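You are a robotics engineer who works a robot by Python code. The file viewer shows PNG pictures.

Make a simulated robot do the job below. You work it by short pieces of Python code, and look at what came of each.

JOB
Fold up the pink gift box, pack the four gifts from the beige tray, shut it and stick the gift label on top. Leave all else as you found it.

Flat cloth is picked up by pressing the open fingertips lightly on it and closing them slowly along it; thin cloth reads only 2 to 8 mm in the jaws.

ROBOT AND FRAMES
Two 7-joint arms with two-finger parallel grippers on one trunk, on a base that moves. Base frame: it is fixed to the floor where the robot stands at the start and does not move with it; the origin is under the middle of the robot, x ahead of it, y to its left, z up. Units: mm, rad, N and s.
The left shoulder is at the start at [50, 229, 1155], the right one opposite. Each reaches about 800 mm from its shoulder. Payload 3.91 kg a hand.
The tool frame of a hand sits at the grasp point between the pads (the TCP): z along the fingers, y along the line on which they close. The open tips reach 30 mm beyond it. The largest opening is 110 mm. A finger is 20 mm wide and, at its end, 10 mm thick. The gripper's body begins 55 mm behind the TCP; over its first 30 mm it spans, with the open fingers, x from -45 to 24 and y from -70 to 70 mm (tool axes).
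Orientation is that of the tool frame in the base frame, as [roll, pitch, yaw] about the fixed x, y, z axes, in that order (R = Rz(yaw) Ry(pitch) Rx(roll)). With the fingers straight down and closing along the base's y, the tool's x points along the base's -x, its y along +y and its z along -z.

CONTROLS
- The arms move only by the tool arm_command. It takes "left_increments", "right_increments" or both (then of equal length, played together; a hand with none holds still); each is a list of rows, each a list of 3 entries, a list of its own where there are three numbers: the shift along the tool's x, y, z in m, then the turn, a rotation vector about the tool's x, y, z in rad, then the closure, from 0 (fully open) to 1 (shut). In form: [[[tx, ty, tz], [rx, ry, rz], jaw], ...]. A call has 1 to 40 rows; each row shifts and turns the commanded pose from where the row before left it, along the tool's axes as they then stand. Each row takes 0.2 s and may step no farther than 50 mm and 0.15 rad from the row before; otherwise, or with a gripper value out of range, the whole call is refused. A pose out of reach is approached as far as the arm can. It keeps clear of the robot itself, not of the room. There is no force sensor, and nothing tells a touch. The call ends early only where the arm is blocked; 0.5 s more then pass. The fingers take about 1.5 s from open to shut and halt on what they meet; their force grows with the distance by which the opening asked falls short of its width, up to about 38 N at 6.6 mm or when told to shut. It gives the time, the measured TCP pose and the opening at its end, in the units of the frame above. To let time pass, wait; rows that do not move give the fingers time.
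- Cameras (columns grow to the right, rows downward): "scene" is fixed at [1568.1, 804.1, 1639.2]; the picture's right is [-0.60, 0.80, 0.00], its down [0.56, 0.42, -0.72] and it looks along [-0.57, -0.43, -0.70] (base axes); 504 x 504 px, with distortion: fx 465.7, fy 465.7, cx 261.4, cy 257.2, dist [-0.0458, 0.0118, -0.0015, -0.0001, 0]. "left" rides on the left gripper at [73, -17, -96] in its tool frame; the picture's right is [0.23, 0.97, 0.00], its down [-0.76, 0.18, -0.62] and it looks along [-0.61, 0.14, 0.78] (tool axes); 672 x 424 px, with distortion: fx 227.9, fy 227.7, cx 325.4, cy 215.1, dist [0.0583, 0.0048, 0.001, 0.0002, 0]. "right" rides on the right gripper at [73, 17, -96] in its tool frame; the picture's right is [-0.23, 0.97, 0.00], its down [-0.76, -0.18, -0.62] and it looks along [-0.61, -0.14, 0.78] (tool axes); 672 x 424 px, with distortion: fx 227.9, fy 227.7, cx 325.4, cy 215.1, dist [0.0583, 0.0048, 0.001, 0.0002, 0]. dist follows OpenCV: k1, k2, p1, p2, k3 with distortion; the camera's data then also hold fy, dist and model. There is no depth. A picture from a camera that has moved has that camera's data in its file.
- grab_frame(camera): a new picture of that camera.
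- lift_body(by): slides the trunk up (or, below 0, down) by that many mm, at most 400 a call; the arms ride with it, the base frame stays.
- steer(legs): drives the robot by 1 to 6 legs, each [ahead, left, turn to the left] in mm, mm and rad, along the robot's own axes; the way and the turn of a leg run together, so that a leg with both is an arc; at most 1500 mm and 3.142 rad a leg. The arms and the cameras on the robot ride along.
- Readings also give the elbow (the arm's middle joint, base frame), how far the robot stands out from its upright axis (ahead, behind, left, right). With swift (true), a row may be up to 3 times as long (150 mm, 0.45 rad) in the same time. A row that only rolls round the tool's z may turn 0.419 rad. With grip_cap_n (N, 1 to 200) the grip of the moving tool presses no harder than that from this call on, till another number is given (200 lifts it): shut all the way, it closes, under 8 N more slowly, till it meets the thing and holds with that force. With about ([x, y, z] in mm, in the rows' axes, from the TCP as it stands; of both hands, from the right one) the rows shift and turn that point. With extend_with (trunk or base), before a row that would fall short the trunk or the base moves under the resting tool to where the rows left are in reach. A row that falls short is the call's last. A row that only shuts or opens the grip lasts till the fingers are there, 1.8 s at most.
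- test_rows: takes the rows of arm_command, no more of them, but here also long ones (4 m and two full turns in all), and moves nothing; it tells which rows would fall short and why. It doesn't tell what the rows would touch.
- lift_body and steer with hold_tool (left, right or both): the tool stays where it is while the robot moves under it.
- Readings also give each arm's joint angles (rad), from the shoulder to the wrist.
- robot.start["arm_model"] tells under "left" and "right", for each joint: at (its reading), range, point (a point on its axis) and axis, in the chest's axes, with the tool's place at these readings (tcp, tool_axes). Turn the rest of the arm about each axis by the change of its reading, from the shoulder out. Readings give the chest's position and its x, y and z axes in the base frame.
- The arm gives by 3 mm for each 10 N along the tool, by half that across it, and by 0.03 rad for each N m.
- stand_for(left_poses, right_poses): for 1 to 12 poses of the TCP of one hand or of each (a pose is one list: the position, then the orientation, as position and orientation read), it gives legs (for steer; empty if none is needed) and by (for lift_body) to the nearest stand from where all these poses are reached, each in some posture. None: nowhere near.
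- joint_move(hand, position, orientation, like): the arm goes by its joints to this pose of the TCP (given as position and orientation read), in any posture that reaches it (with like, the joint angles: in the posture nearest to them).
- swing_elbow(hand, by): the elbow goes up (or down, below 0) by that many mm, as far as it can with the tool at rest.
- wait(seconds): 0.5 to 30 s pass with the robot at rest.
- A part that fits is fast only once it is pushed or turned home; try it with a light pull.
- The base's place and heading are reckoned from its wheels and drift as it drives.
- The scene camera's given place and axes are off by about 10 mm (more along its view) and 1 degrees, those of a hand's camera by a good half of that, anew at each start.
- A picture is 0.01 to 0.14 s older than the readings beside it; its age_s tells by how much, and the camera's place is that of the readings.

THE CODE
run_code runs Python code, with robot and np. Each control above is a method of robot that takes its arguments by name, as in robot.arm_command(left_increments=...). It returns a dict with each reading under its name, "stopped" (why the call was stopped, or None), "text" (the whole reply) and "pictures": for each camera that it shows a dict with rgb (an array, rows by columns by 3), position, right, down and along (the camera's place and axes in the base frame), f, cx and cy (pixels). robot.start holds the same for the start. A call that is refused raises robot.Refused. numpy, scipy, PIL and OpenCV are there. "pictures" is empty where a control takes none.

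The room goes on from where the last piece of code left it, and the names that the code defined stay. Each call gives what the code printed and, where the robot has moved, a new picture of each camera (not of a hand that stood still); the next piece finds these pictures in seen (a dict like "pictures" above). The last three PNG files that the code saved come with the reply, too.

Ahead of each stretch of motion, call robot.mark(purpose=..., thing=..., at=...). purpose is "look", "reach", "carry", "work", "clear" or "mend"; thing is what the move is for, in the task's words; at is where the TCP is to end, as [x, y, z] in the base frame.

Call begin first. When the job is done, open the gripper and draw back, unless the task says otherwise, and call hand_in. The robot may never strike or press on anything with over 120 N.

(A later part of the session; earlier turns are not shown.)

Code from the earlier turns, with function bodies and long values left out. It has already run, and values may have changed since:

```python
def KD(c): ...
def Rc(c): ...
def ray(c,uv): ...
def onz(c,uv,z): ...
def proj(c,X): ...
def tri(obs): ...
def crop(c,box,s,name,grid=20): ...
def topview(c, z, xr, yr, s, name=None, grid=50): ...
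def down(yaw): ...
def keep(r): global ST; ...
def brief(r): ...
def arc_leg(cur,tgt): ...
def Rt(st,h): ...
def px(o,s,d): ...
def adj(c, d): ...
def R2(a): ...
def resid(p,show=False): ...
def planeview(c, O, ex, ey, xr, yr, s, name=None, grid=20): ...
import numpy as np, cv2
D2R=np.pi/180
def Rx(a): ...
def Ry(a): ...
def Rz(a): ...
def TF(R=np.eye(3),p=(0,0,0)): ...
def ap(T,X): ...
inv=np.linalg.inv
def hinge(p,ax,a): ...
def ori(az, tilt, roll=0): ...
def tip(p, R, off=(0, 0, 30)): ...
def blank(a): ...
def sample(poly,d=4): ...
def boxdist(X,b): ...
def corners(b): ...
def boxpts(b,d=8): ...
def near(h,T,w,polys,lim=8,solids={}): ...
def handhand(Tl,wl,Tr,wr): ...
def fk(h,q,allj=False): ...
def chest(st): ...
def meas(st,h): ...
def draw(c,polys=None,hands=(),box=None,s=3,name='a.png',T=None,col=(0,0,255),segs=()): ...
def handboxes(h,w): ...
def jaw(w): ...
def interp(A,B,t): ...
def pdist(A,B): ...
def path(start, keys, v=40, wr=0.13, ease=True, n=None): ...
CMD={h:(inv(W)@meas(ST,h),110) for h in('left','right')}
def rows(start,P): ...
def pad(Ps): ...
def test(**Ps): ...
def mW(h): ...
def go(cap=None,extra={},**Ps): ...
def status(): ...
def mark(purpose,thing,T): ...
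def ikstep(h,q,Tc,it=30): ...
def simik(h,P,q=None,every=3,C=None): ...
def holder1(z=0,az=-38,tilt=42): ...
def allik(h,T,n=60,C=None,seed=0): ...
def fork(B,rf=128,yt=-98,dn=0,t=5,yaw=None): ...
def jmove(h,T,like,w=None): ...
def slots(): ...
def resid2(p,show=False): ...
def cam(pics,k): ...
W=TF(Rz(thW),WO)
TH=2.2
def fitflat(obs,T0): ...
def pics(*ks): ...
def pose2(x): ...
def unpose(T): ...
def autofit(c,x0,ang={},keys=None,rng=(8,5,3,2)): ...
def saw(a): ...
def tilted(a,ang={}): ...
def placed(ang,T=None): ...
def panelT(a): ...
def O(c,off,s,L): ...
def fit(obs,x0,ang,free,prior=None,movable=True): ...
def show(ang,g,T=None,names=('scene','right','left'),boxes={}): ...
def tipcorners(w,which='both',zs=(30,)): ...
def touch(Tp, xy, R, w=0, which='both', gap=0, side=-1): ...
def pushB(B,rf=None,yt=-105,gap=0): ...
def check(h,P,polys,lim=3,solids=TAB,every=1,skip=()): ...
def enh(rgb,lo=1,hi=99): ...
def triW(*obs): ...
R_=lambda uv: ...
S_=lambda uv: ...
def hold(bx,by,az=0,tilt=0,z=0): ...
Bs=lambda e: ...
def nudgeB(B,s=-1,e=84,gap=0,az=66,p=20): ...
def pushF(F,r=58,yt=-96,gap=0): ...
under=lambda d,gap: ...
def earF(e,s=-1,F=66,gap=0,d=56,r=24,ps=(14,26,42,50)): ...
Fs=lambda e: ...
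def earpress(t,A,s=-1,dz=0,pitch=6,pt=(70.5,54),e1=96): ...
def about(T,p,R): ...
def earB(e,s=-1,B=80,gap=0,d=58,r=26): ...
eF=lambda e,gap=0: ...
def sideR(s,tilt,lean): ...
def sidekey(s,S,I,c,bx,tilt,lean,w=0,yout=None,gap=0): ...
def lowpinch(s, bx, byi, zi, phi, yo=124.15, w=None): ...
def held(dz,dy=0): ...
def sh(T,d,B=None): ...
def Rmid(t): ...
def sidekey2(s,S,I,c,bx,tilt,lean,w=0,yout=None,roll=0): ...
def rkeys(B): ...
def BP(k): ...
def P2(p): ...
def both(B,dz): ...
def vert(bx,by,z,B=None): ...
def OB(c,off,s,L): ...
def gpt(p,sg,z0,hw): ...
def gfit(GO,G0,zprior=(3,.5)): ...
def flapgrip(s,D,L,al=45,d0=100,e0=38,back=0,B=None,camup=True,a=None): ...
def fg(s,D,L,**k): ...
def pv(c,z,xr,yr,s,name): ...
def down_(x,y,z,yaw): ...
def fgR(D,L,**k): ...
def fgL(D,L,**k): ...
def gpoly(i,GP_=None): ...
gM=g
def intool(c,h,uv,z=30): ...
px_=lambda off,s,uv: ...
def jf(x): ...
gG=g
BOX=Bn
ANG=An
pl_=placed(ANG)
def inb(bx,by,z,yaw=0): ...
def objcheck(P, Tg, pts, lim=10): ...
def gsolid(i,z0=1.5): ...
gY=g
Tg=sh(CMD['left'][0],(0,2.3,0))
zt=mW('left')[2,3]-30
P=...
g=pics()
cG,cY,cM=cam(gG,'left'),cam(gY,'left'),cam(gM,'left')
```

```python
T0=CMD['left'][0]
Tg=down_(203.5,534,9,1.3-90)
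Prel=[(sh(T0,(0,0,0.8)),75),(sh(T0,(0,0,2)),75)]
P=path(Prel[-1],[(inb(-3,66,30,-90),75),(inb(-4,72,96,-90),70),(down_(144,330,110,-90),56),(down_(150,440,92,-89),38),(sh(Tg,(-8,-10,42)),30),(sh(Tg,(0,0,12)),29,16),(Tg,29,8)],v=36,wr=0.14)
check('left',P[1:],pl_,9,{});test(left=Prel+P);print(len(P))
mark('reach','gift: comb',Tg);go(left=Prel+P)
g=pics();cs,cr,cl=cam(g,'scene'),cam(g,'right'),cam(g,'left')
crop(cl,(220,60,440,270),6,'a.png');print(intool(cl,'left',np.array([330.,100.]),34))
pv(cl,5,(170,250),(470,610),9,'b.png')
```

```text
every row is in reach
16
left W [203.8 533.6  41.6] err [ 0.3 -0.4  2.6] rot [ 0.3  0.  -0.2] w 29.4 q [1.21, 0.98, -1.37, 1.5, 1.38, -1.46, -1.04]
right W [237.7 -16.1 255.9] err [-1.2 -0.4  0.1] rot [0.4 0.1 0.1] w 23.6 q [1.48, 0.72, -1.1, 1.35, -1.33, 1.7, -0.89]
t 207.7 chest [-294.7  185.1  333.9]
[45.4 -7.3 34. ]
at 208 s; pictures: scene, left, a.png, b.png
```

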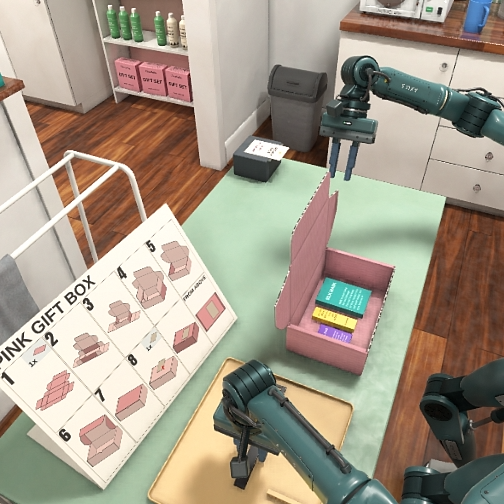

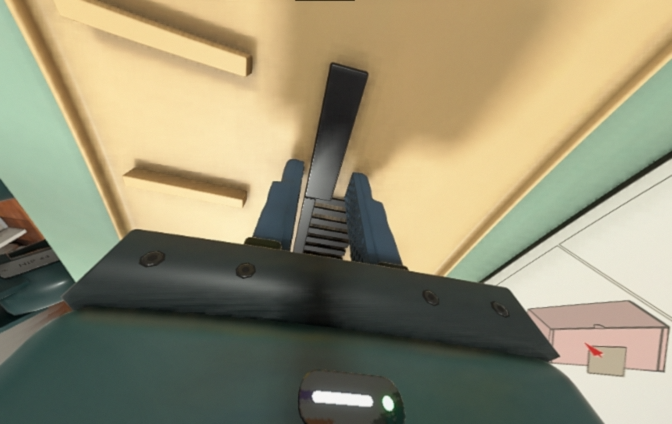

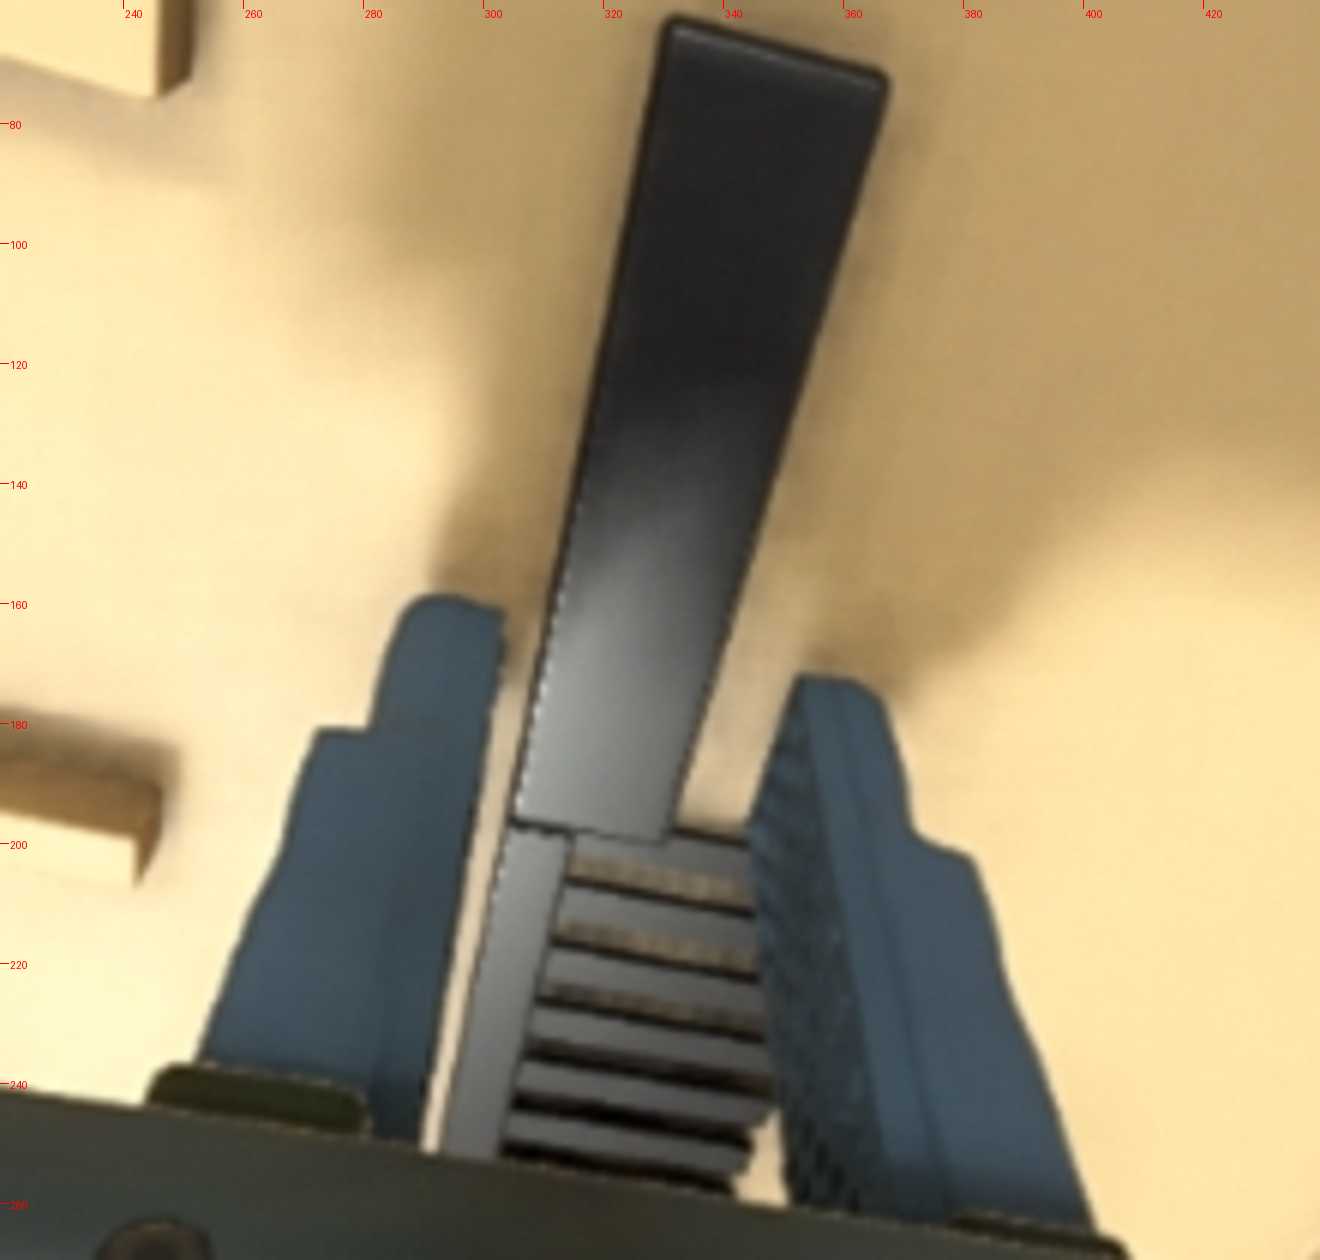

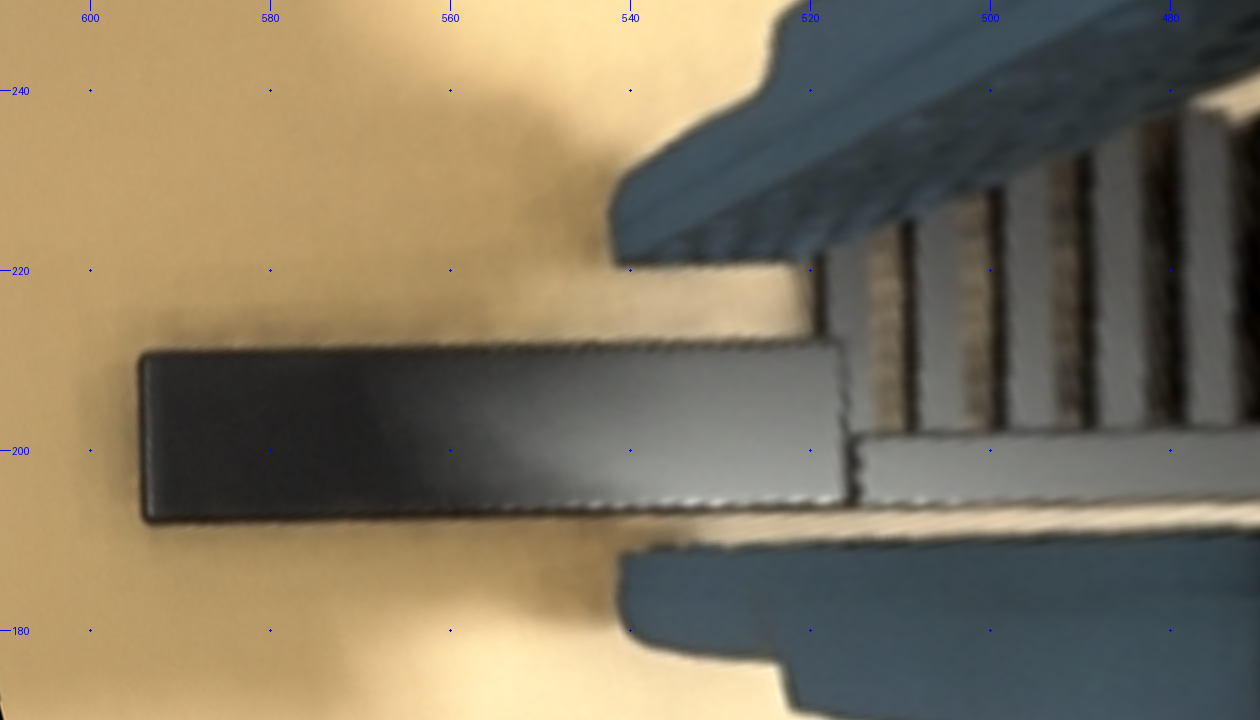

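```python
Tg=down_(202.3,534.5,-0.8,1.3-90)
P=[(sh(Tg,(0.6,0,6.5)),26),(sh(Tg,(0,0,3)),25),(sh(Tg,(0,0,.6)),25),(Tg,25)]
mark('reach','gift: comb',Tg);go(left=P)
z1=mW('left')[2,3]-30;print('tips',z1)
go(left=[(Tg,20),(Tg,14.5),(Tg,14.5)])
g=pics('left');crop(g['left'],(220,40,440,270),5.5,'a.png')
```

```text
left W [202.9 534.4  34.9] err [ 0.6 -0.1  5.7] rot [ 0.2 -0.  -0.2] w 25.4 q [1.19, 0.98, -1.37, 1.49, 1.37, -1.44, -1.04]
right W [237.3 -16.4 256.1] err [-1.6 -0.7  0.3] rot [0.3 0.1 0.2] w 23.6 q [1.48, 0.72, -1.1, 1.35, -1.33, 1.7, -0.89]
t 208.7 chest [-295.   184.6  334.1]
tips 4.899999999999977
left W [201.7 535.   34.1] err [-0.6  0.5  4.9] rot [ 0.1 -0.1 -0.2] w 19.2 q [1.19, 0.98, -1.37, 1.49, 1.37, -1.44, -1.05]
right W [237.1 -17.4 256.5] err [-1.8 -1.7  0.7] rot [0.3 0.1 0.2] w 23.6 q [1.48, 0.72, -1.1, 1.35, -1.33, 1.7, -0.89]
t 210.1 chest [-296.1  187.1  334.1]
at 210 s; pictures: scene, left, a.png
```

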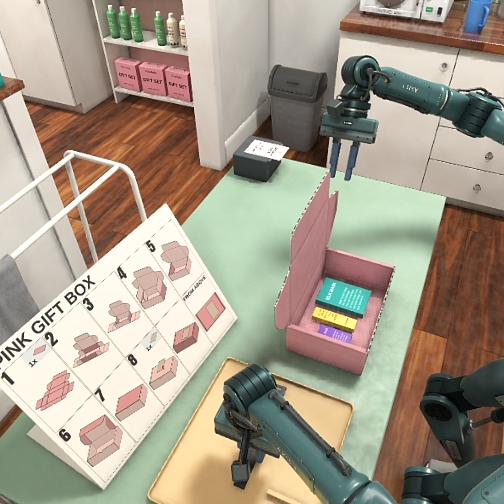

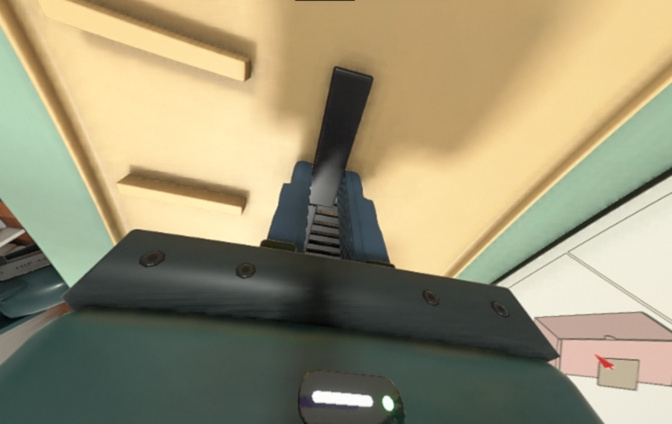

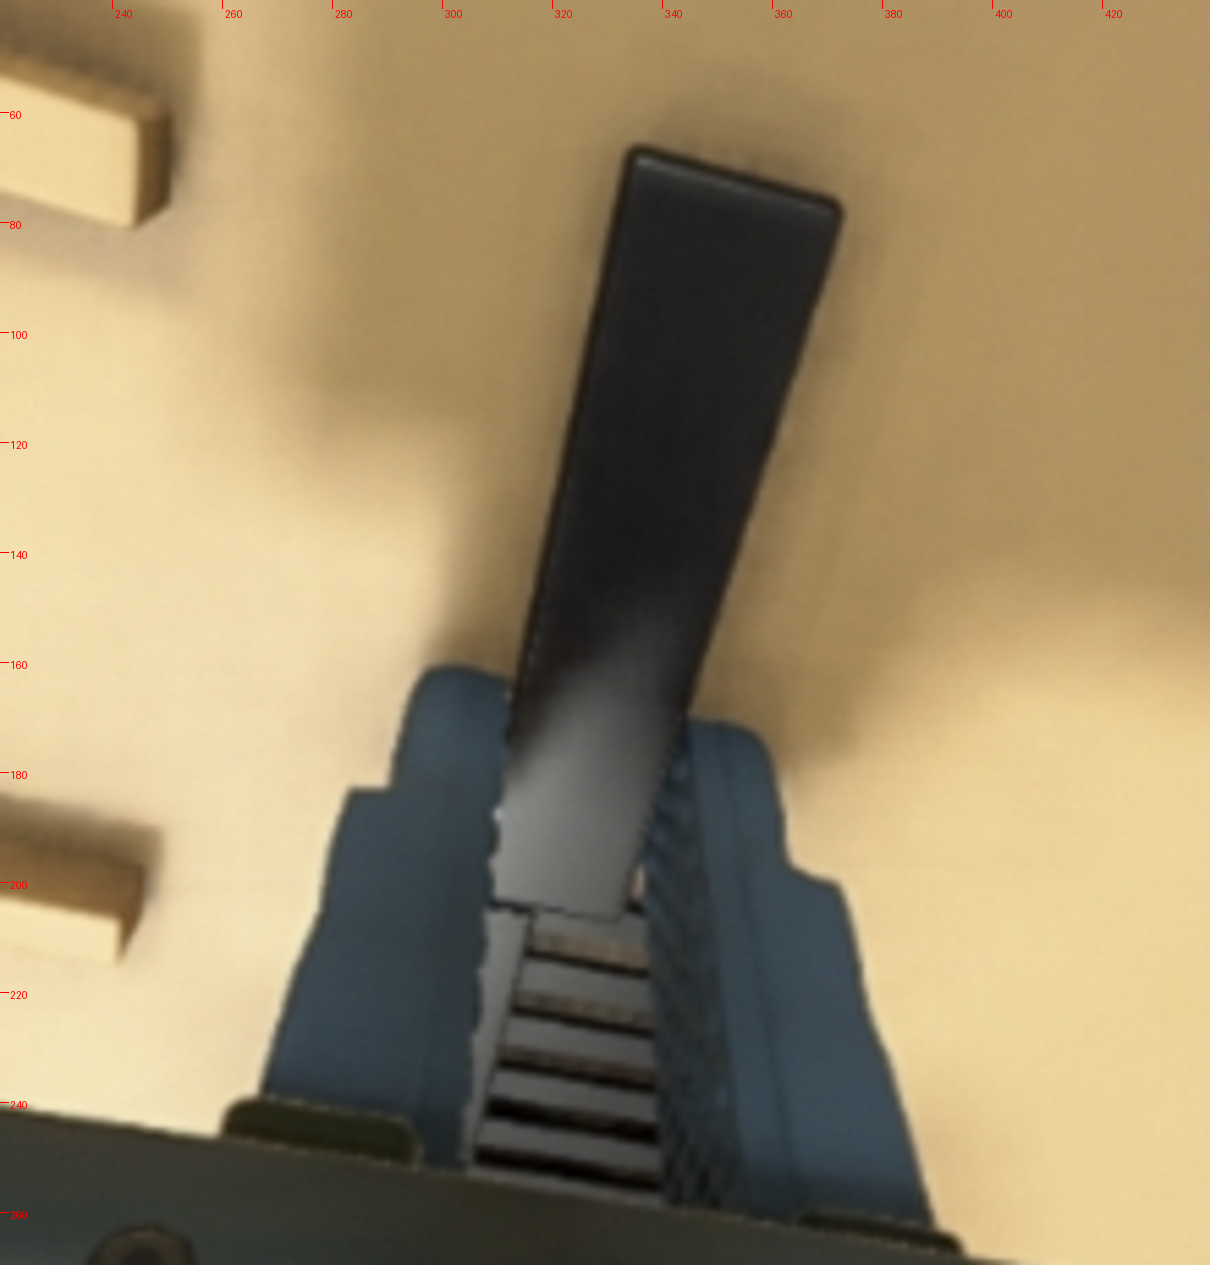

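```python
w=14.5;Tcg=mW('left')
P=path(CMD['left'],[(sh(Tg,(0,0,9)),w,5),(sh(Tg,(-6,-1,28)),w,14)],v=14)
mark('carry','gift: comb',inb(-4,42,18,-90));go(left=P)
g=pics();cs,cl=cam(g,'scene'),cam(g,'left')
cp=ap(mW('left')@inv(Tcg),gpoly(1)+[0,0,1.5])
draw(cl,{'c':cp},box=(220,40,440,270),s=5.5,name='a.png');draw(cs,{'c':cp},box=(200,340,360,504),s=7,name='b.png')
```

```text
left W [197.2 533.7  60.2] err [0.9 0.2 3. ] rot [ 0.1 -0.1 -0.1] w 19.2 q [1.22, 1.01, -1.35, 1.55, 1.39, -1.49, -1.03]
right W [238.6 -16.9 255.7] err [-0.3 -1.1 -0.1] rot [0.3 0.1 0. ] w 23.6 q [1.48, 0.72, -1.1, 1.35, -1.33, 1.7, -0.89]
t 211.5 chest [-294.3  186.3  335.1]
at 212 s; pictures: scene, left, a.png, b.png
```

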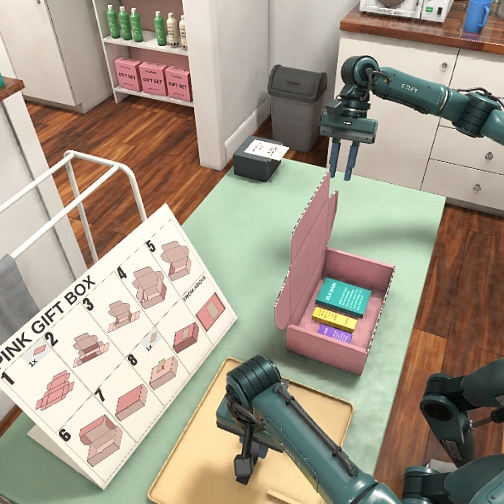

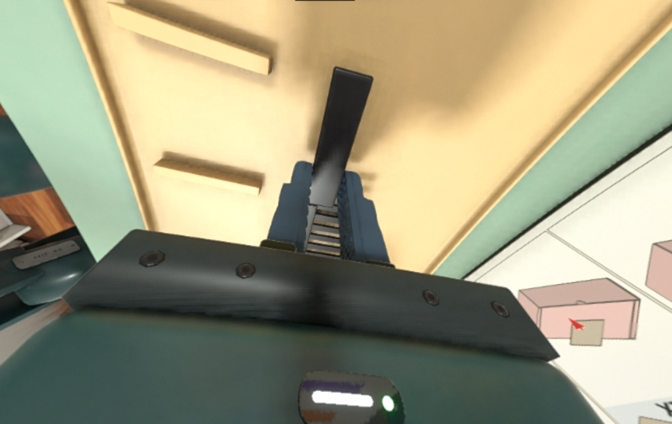

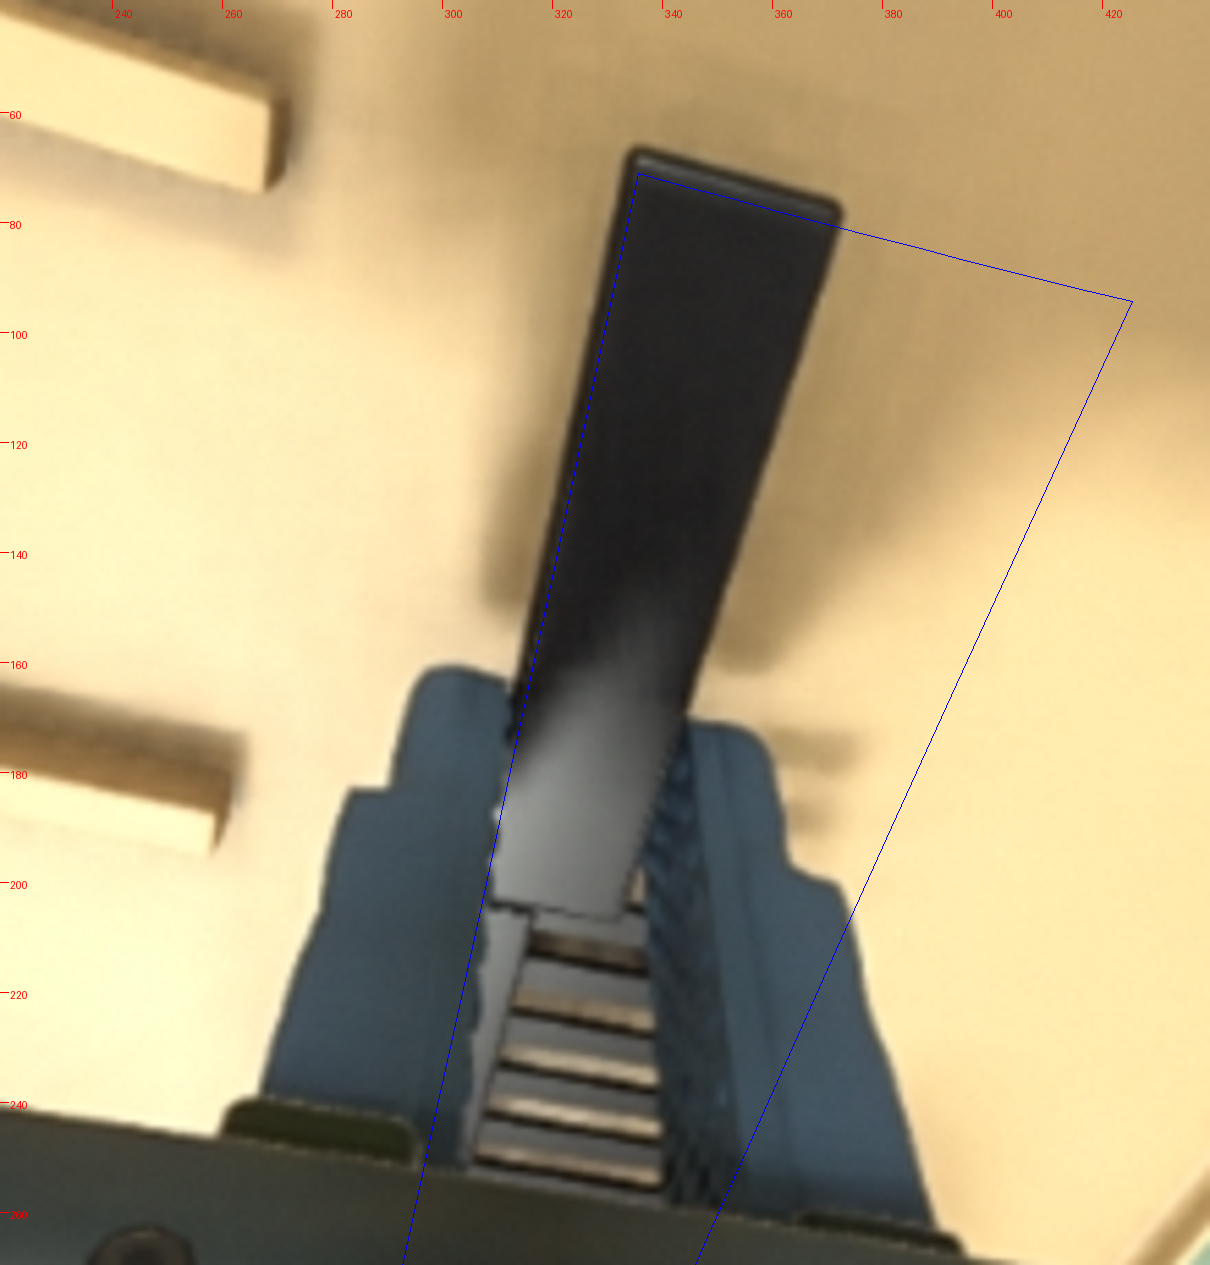

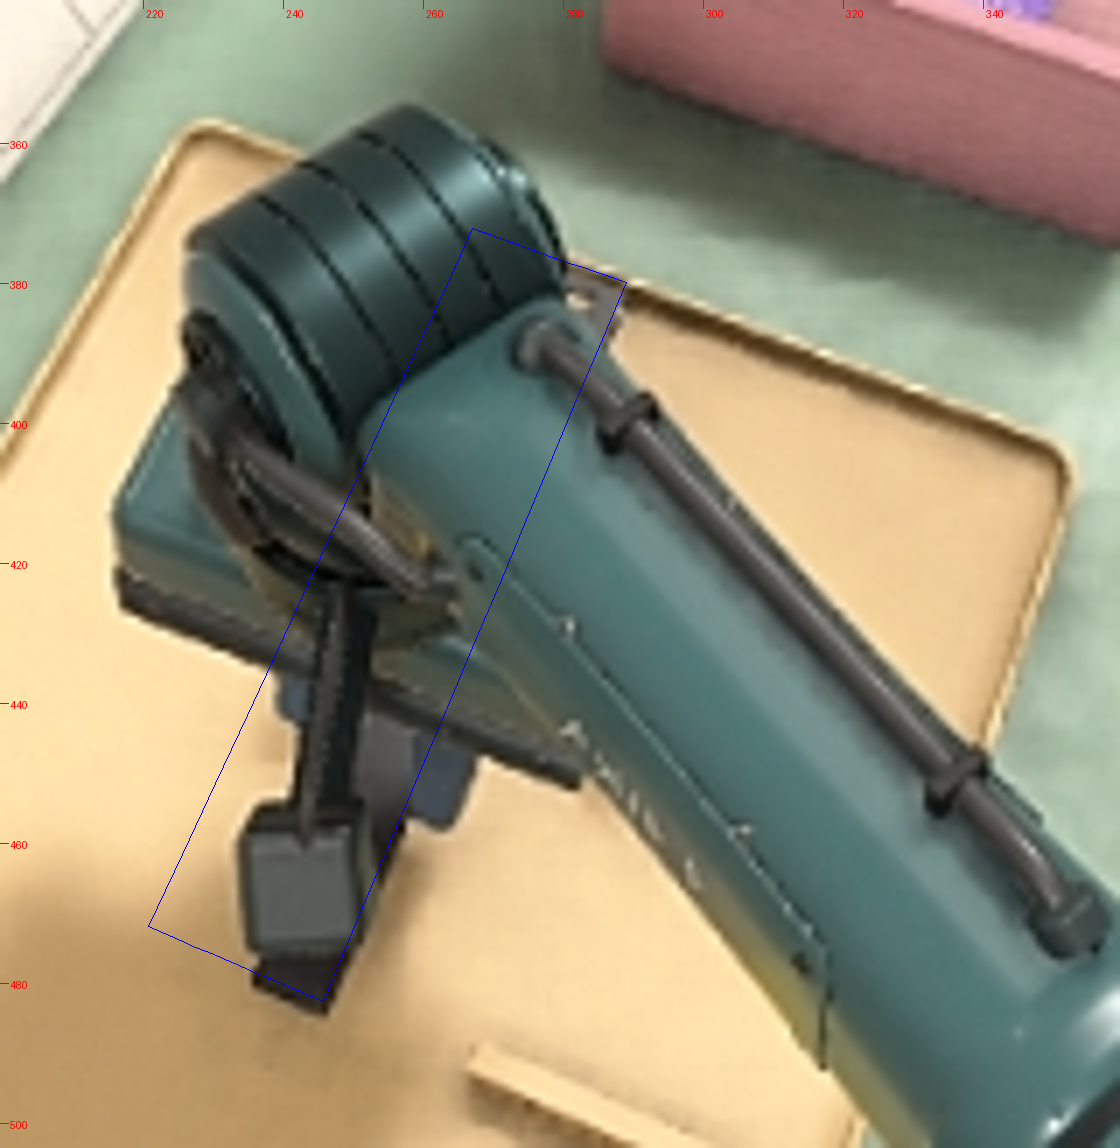

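```python
ks=[(down_(168,512,80,-89),w),(down_(144,440,106,-89.5),w),(down_(143,310,108,-90),w),(inb(-5,46,100,-90),w,20),(inb(-4,42,76,-90),w,18),(inb(-4,42,28,-90),w,18),(inb(-4,42,15.3,-90),w,7)]
P=path(CMD['left'],ks,v=30,wr=0.14);print(len(P))
check('left',P,pl_,9,{});objcheck(P,Tcg,gsolid(1,2.5),13);test(left=P)
mark('carry','gift: comb',P[-1][0]);go(left=P)
g=pics();cs,cr,cl=cam(g,'scene'),cam(g,'right'),cam(g,'left')
crop(cl,(180,40,480,270),4.6,'a.png')
```

```text
21
  obj 15 [ -11.1 -103.    72.5] 12.0
  obj 15 [ -11.1 -103.    71.3] 12.0
every row is in reach
left W [146.2 222.8  48.8] err [-0.4 -0.7  3.5] rot [-0.3 -0.3  0.2] w 19.2 q [1.26, 0.36, -1.48, 1.65, 1.27, -1.57, -0.3]
right W [238.5 -16.9 255.6] err [-0.4 -1.1 -0.2] rot [0.3 0.1 0. ] w 23.6 q [1.48, 0.72, -1.1, 1.35, -1.33, 1.7, -0.89]
t 216.2 chest [-294.5  186.4  335.1]
at 216 s; pictures: scene, left, a.png
```

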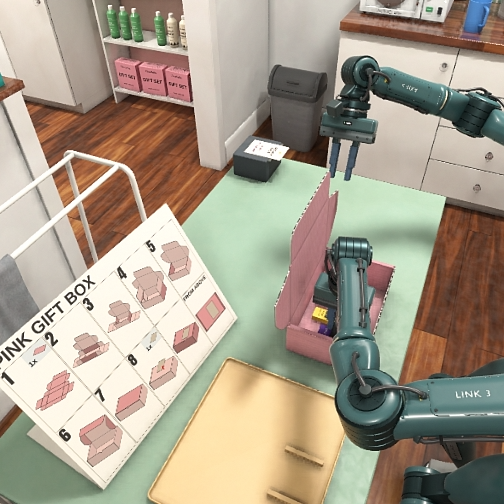

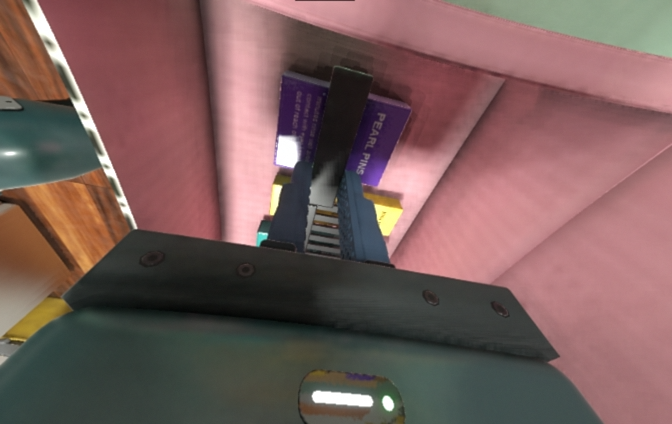

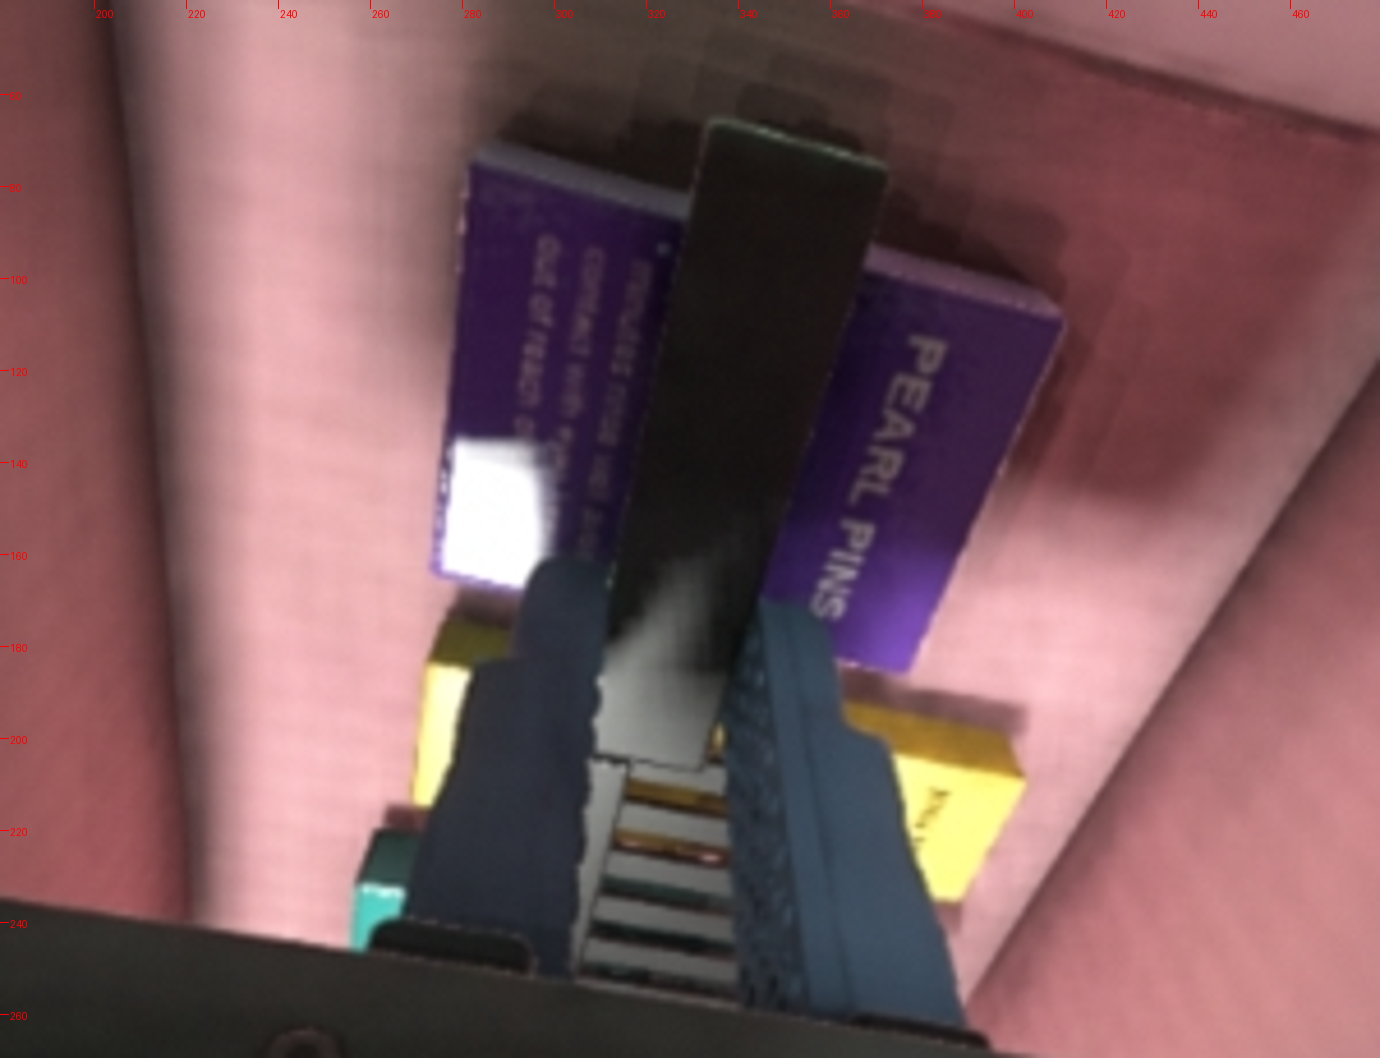

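```python
def tuckgrip(T_,be,t0=44,y0=40,back=0,L=None,a=None):
    a=dict(ANG if a is None else a);a['T']=T_
    if L is not None: a['L']=L
    Tp=panelT(a)['T'];cb,sb=np.cos(be*D2R),np.sin(be*D2R)
    z=-np.array([cb,sb,0]);x=np.array([-sb,cb,0]);y=np.cross(z,x)
    return BOX@Tp@tip(np.array([311.5+t0,y0,TH/2])-z*back,np.c_[x,y,z])
T0=CMD['left'][0];Prel=[(sh(T0,(0,0,0.5)),27),(sh(T0,(0,0,2)),27)]
for be in(20,35):
    P=path(Prel[-1],[(inb(-4,42,36,-90),27),(inb(-10,48,120,-90),27),(sh(interp(inb(0,50,250,-90),tuckgrip(0,be,back=55),.3),(-35,0,-10)),27),(sh(tuckgrip(0,be,back=62),(-32,0,0)),27),(tuckgrip(0,be,back=50),26),(tuckgrip(0,be),22)],v=36,wr=0.14)
    print('be',be,len(P));check('left',P[1:-3],pl_,12,{});q=simik('left',P,every=5)
    P2_=path(P[-1],[(tuckgrip(t,be),0) for t in(18,36,54,72)],v=20,wr=0.12);simik('left',P2_,q=q,every=4)
    print(min(handhand(T,w,*CMD['right']) for T,w in P+P2_));test(left=Prel+P+P2_)
```

```text
be 20 13
0 [1.28, 0.36, -1.46, 1.66, 1.3, -1.6, -0.29] 0.0 0.0 el [335. 320. -83.]
5 [1.67, 0.43, -1.39, 1.7, 1.72, -1.71, -0.26] 0.0 0.0 el [338. 340.  34.]
10 [1.86, 0.37, -1.39, 1.16, 1.96, -1.68, -0.66] 0.0 0.0 el [333. 324.  87.]
12 [1.78, 0.37, -1.42, 1.23, 1.92, -1.59, -0.64] 0.0 0.0 el [339. 323.  65.]
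0 [1.79, 0.41, -1.42, 1.31, 1.88, -1.54, -0.61] 0.0 0.0 el [335. 333.  65.]
4 [1.82, 0.61, -1.49, 1.85, 1.48, -1.24, -0.35] 0.0 0.0 el [308. 389.  67.]
8 [1.77, 0.69, -1.62, 2.23, 0.8, -1.18, 0.01] 0.0 0.0 el [297. 411.  50.]
11 [1.66, 0.68, -1.73, 2.35, 0.27, -1.28, 0.15] 0.0 0.0 el [302. 410.  18.]
155.6
every row is in reach
be 35 14
0 [1.28, 0.36, -1.46, 1.66, 1.3, -1.6, -0.29] 0.0 0.0 el [335. 320. -83.]
5 [1.61, 0.46, -1.35, 1.73, 1.68, -1.7, -0.27] 0.0 0.0 el [336. 348.  17.]
10 [1.66, 0.59, -1.14, 1.43, 1.98, -1.58, -0.6] 0.0 0.0 el [316. 386.  32.]
13 [1.59, 0.48, -1.19, 1.33, 1.9, -1.49, -0.66] 0.0 0.0 el [333. 357.  12.]
0 [1.58, 0.51, -1.19, 1.4, 1.87, -1.45, -0.65] 0.0 0.0 el [329. 365.  11.]
4 [1.54, 0.71, -1.22, 1.88, 1.5, -1.14, -0.54] 0.0 0.0 el [297. 418.  -1.]
8 [1.42, 0.84, -1.29, 2.22, 0.86, -0.94, -0.34] 0.0 0.0 el [269. 447. -29.]
11 [1.23, 0.87, -1.32, 2.33, 0.33, -0.88, -0.24] 0.0 0.0 el [254. 454. -66.]
155.3
every row is in reach
at 216 s; pictures: scene
```

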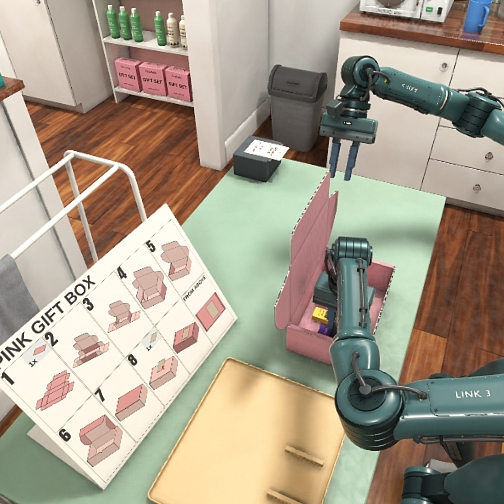

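```python
be=30
P=path(Prel[-1],[(inb(-4,42,36,-90),27),(inb(-10,48,120,-90),27),(sh(interp(inb(0,50,250,-90),tuckgrip(0,be,back=55),.3),(-35,0,-10)),27),(sh(tuckgrip(0,be,back=66),(-32,0,0)),27),(tuckgrip(0,be,back=54),26)],v=36,wr=0.14)
check('left',P[1:],pl_,12,{});test(left=Prel+P)
mark('reach','gift box: lid tuck flap',P[-1][0]);go(left=Prel+P)
g=pics();cs,cr,cl=cam(g,'scene'),cam(g,'right'),cam(g,'left');gP=g
show(ANG,g,boxes={'scene':(260,160,420,390),'right':(150,0,450,240),'left':(100,0,560,300)})
```

```text
every row is in reach
left W [238.6 264.5 352.8] err [-0.3  0.9  2.6] rot [ 0.5 -0.2 -0.2] w 26.4 q [1.68, 0.44, -1.12, 1.22, 1.86, -1.7, -0.66]
right W [238.5 -16.9 255.4] err [-0.4 -1.1 -0.4] rot [0.3 0.1 0. ] w 23.6 q [1.48, 0.72, -1.1, 1.35, -1.33, 1.7, -0.89]
t 219.8 chest [-294.4  186.4  335.4]
at 220 s; pictures: scene, left, a.png, b.png, c.png
```

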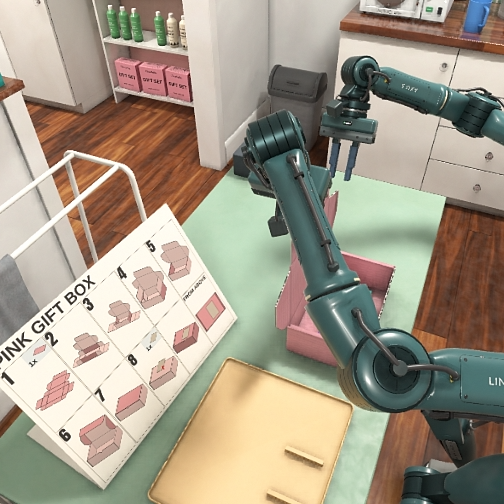

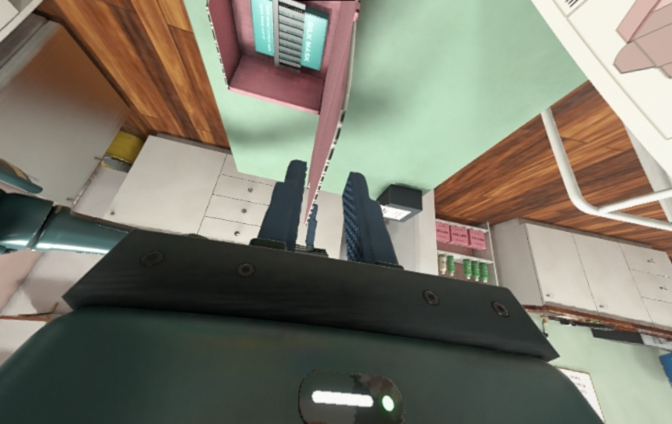

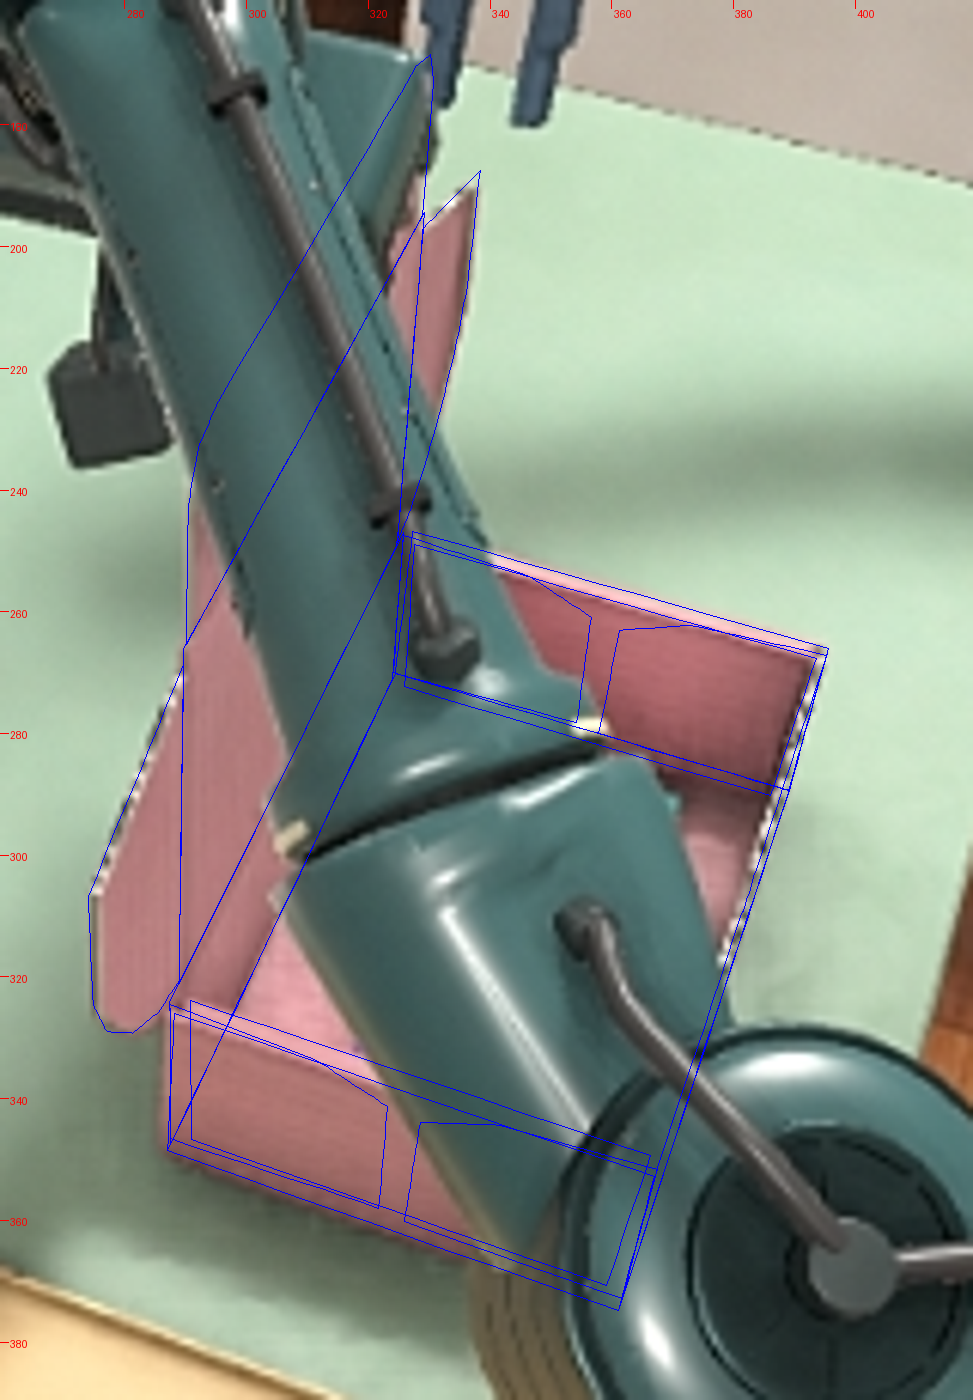

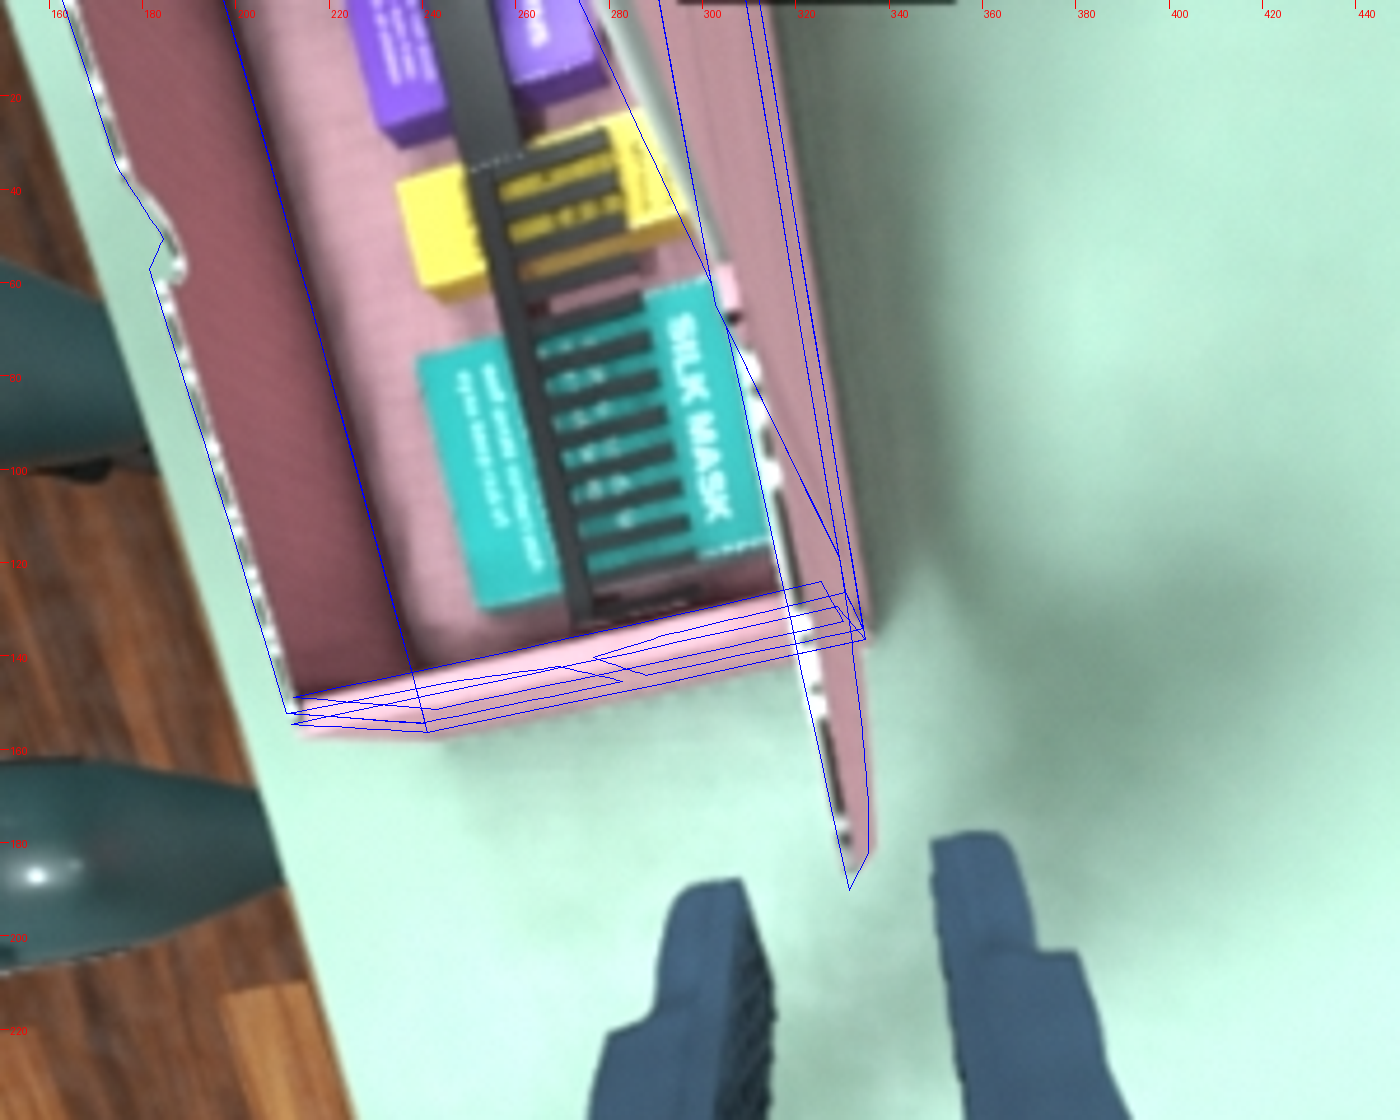

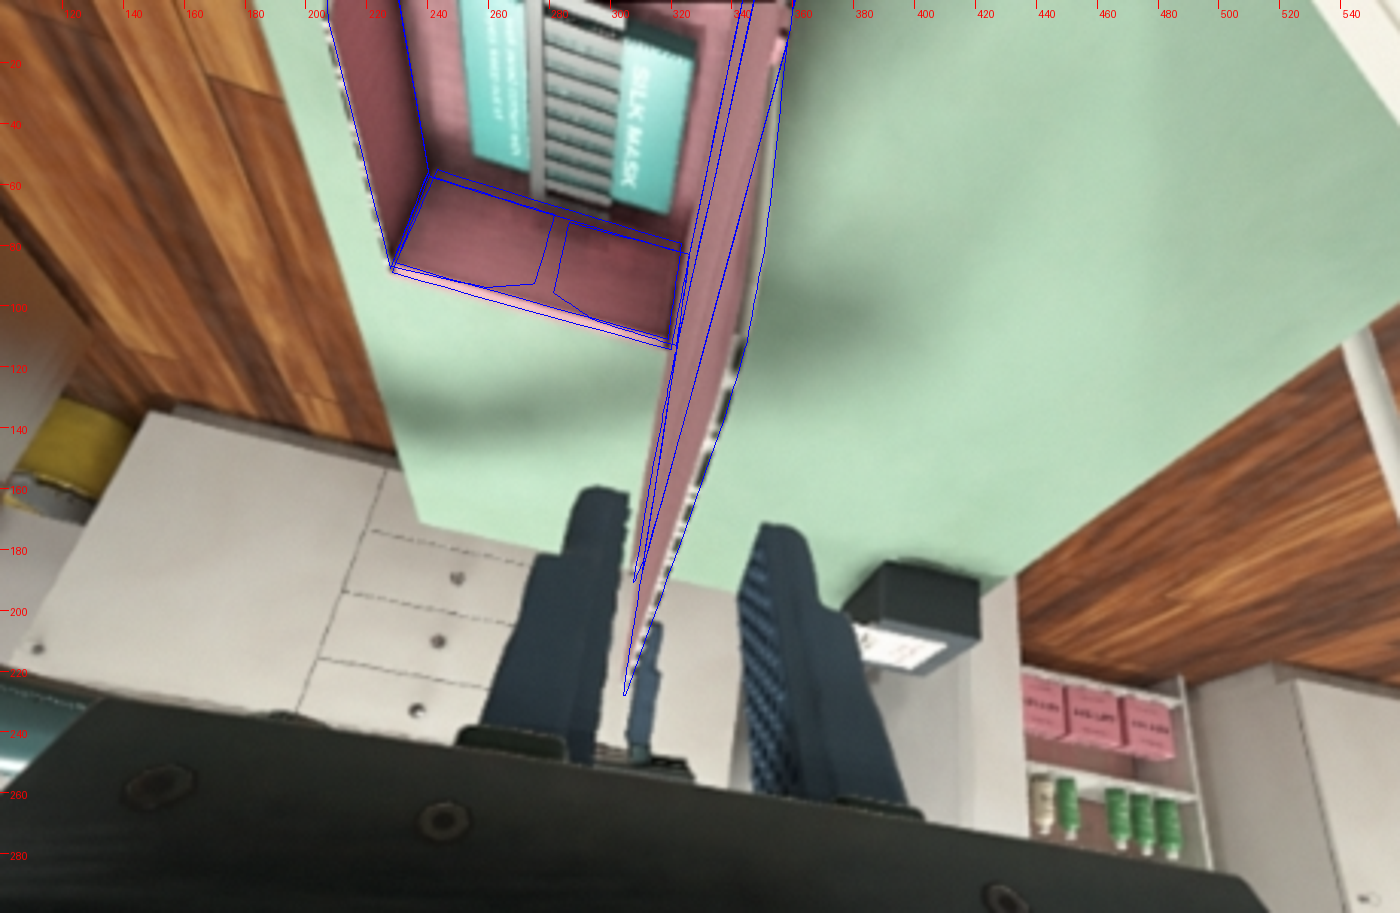

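```python
CMD['left']=(sh(CMD['left'][0],(0,0.4,2.3)),CMD['left'][1])
G0_=tuckgrip(0,be)
P=path(CMD['left'],[(tuckgrip(0,be,back=20),20),(G0_,14)],v=16)+[(G0_,0.3),(G0_,0.3)]
P+=path((G0_,0.3),[(tuckgrip(t,be),0.3) for t in(18,36,55,73)],v=20,wr=0.12)
test(left=P);mark('work','gift box: crease the tuck flap',P[-1][0]);go(left=P)
g=pics();cs,cr,cl=cam(g,'scene'),cam(g,'right'),cam(g,'left')
show(dict(ANG,T=73),g,boxes={'scene':(260,160,420,390),'right':(150,0,450,240),'left':(100,0,560,300)})
```

```text
every row is in reach
left W [169.4 235.  253.8] err [-0.3 -1.5 -1.8] rot [0.2 0.3 0. ] w 2.2 q [1.23, 0.81, -1.32, 2.35, 0.27, -1.05, -0.21]
right W [238.6 -17.  255.5] err [-0.3 -1.2 -0.3] rot [0.3 0.1 0. ] w 23.6 q [1.48, 0.72, -1.1, 1.35, -1.33, 1.71, -0.89]
t 224.7 chest [-294.1  185.6  332.7]
at 225 s; pictures: scene, left, a.png, b.png, c.png
```

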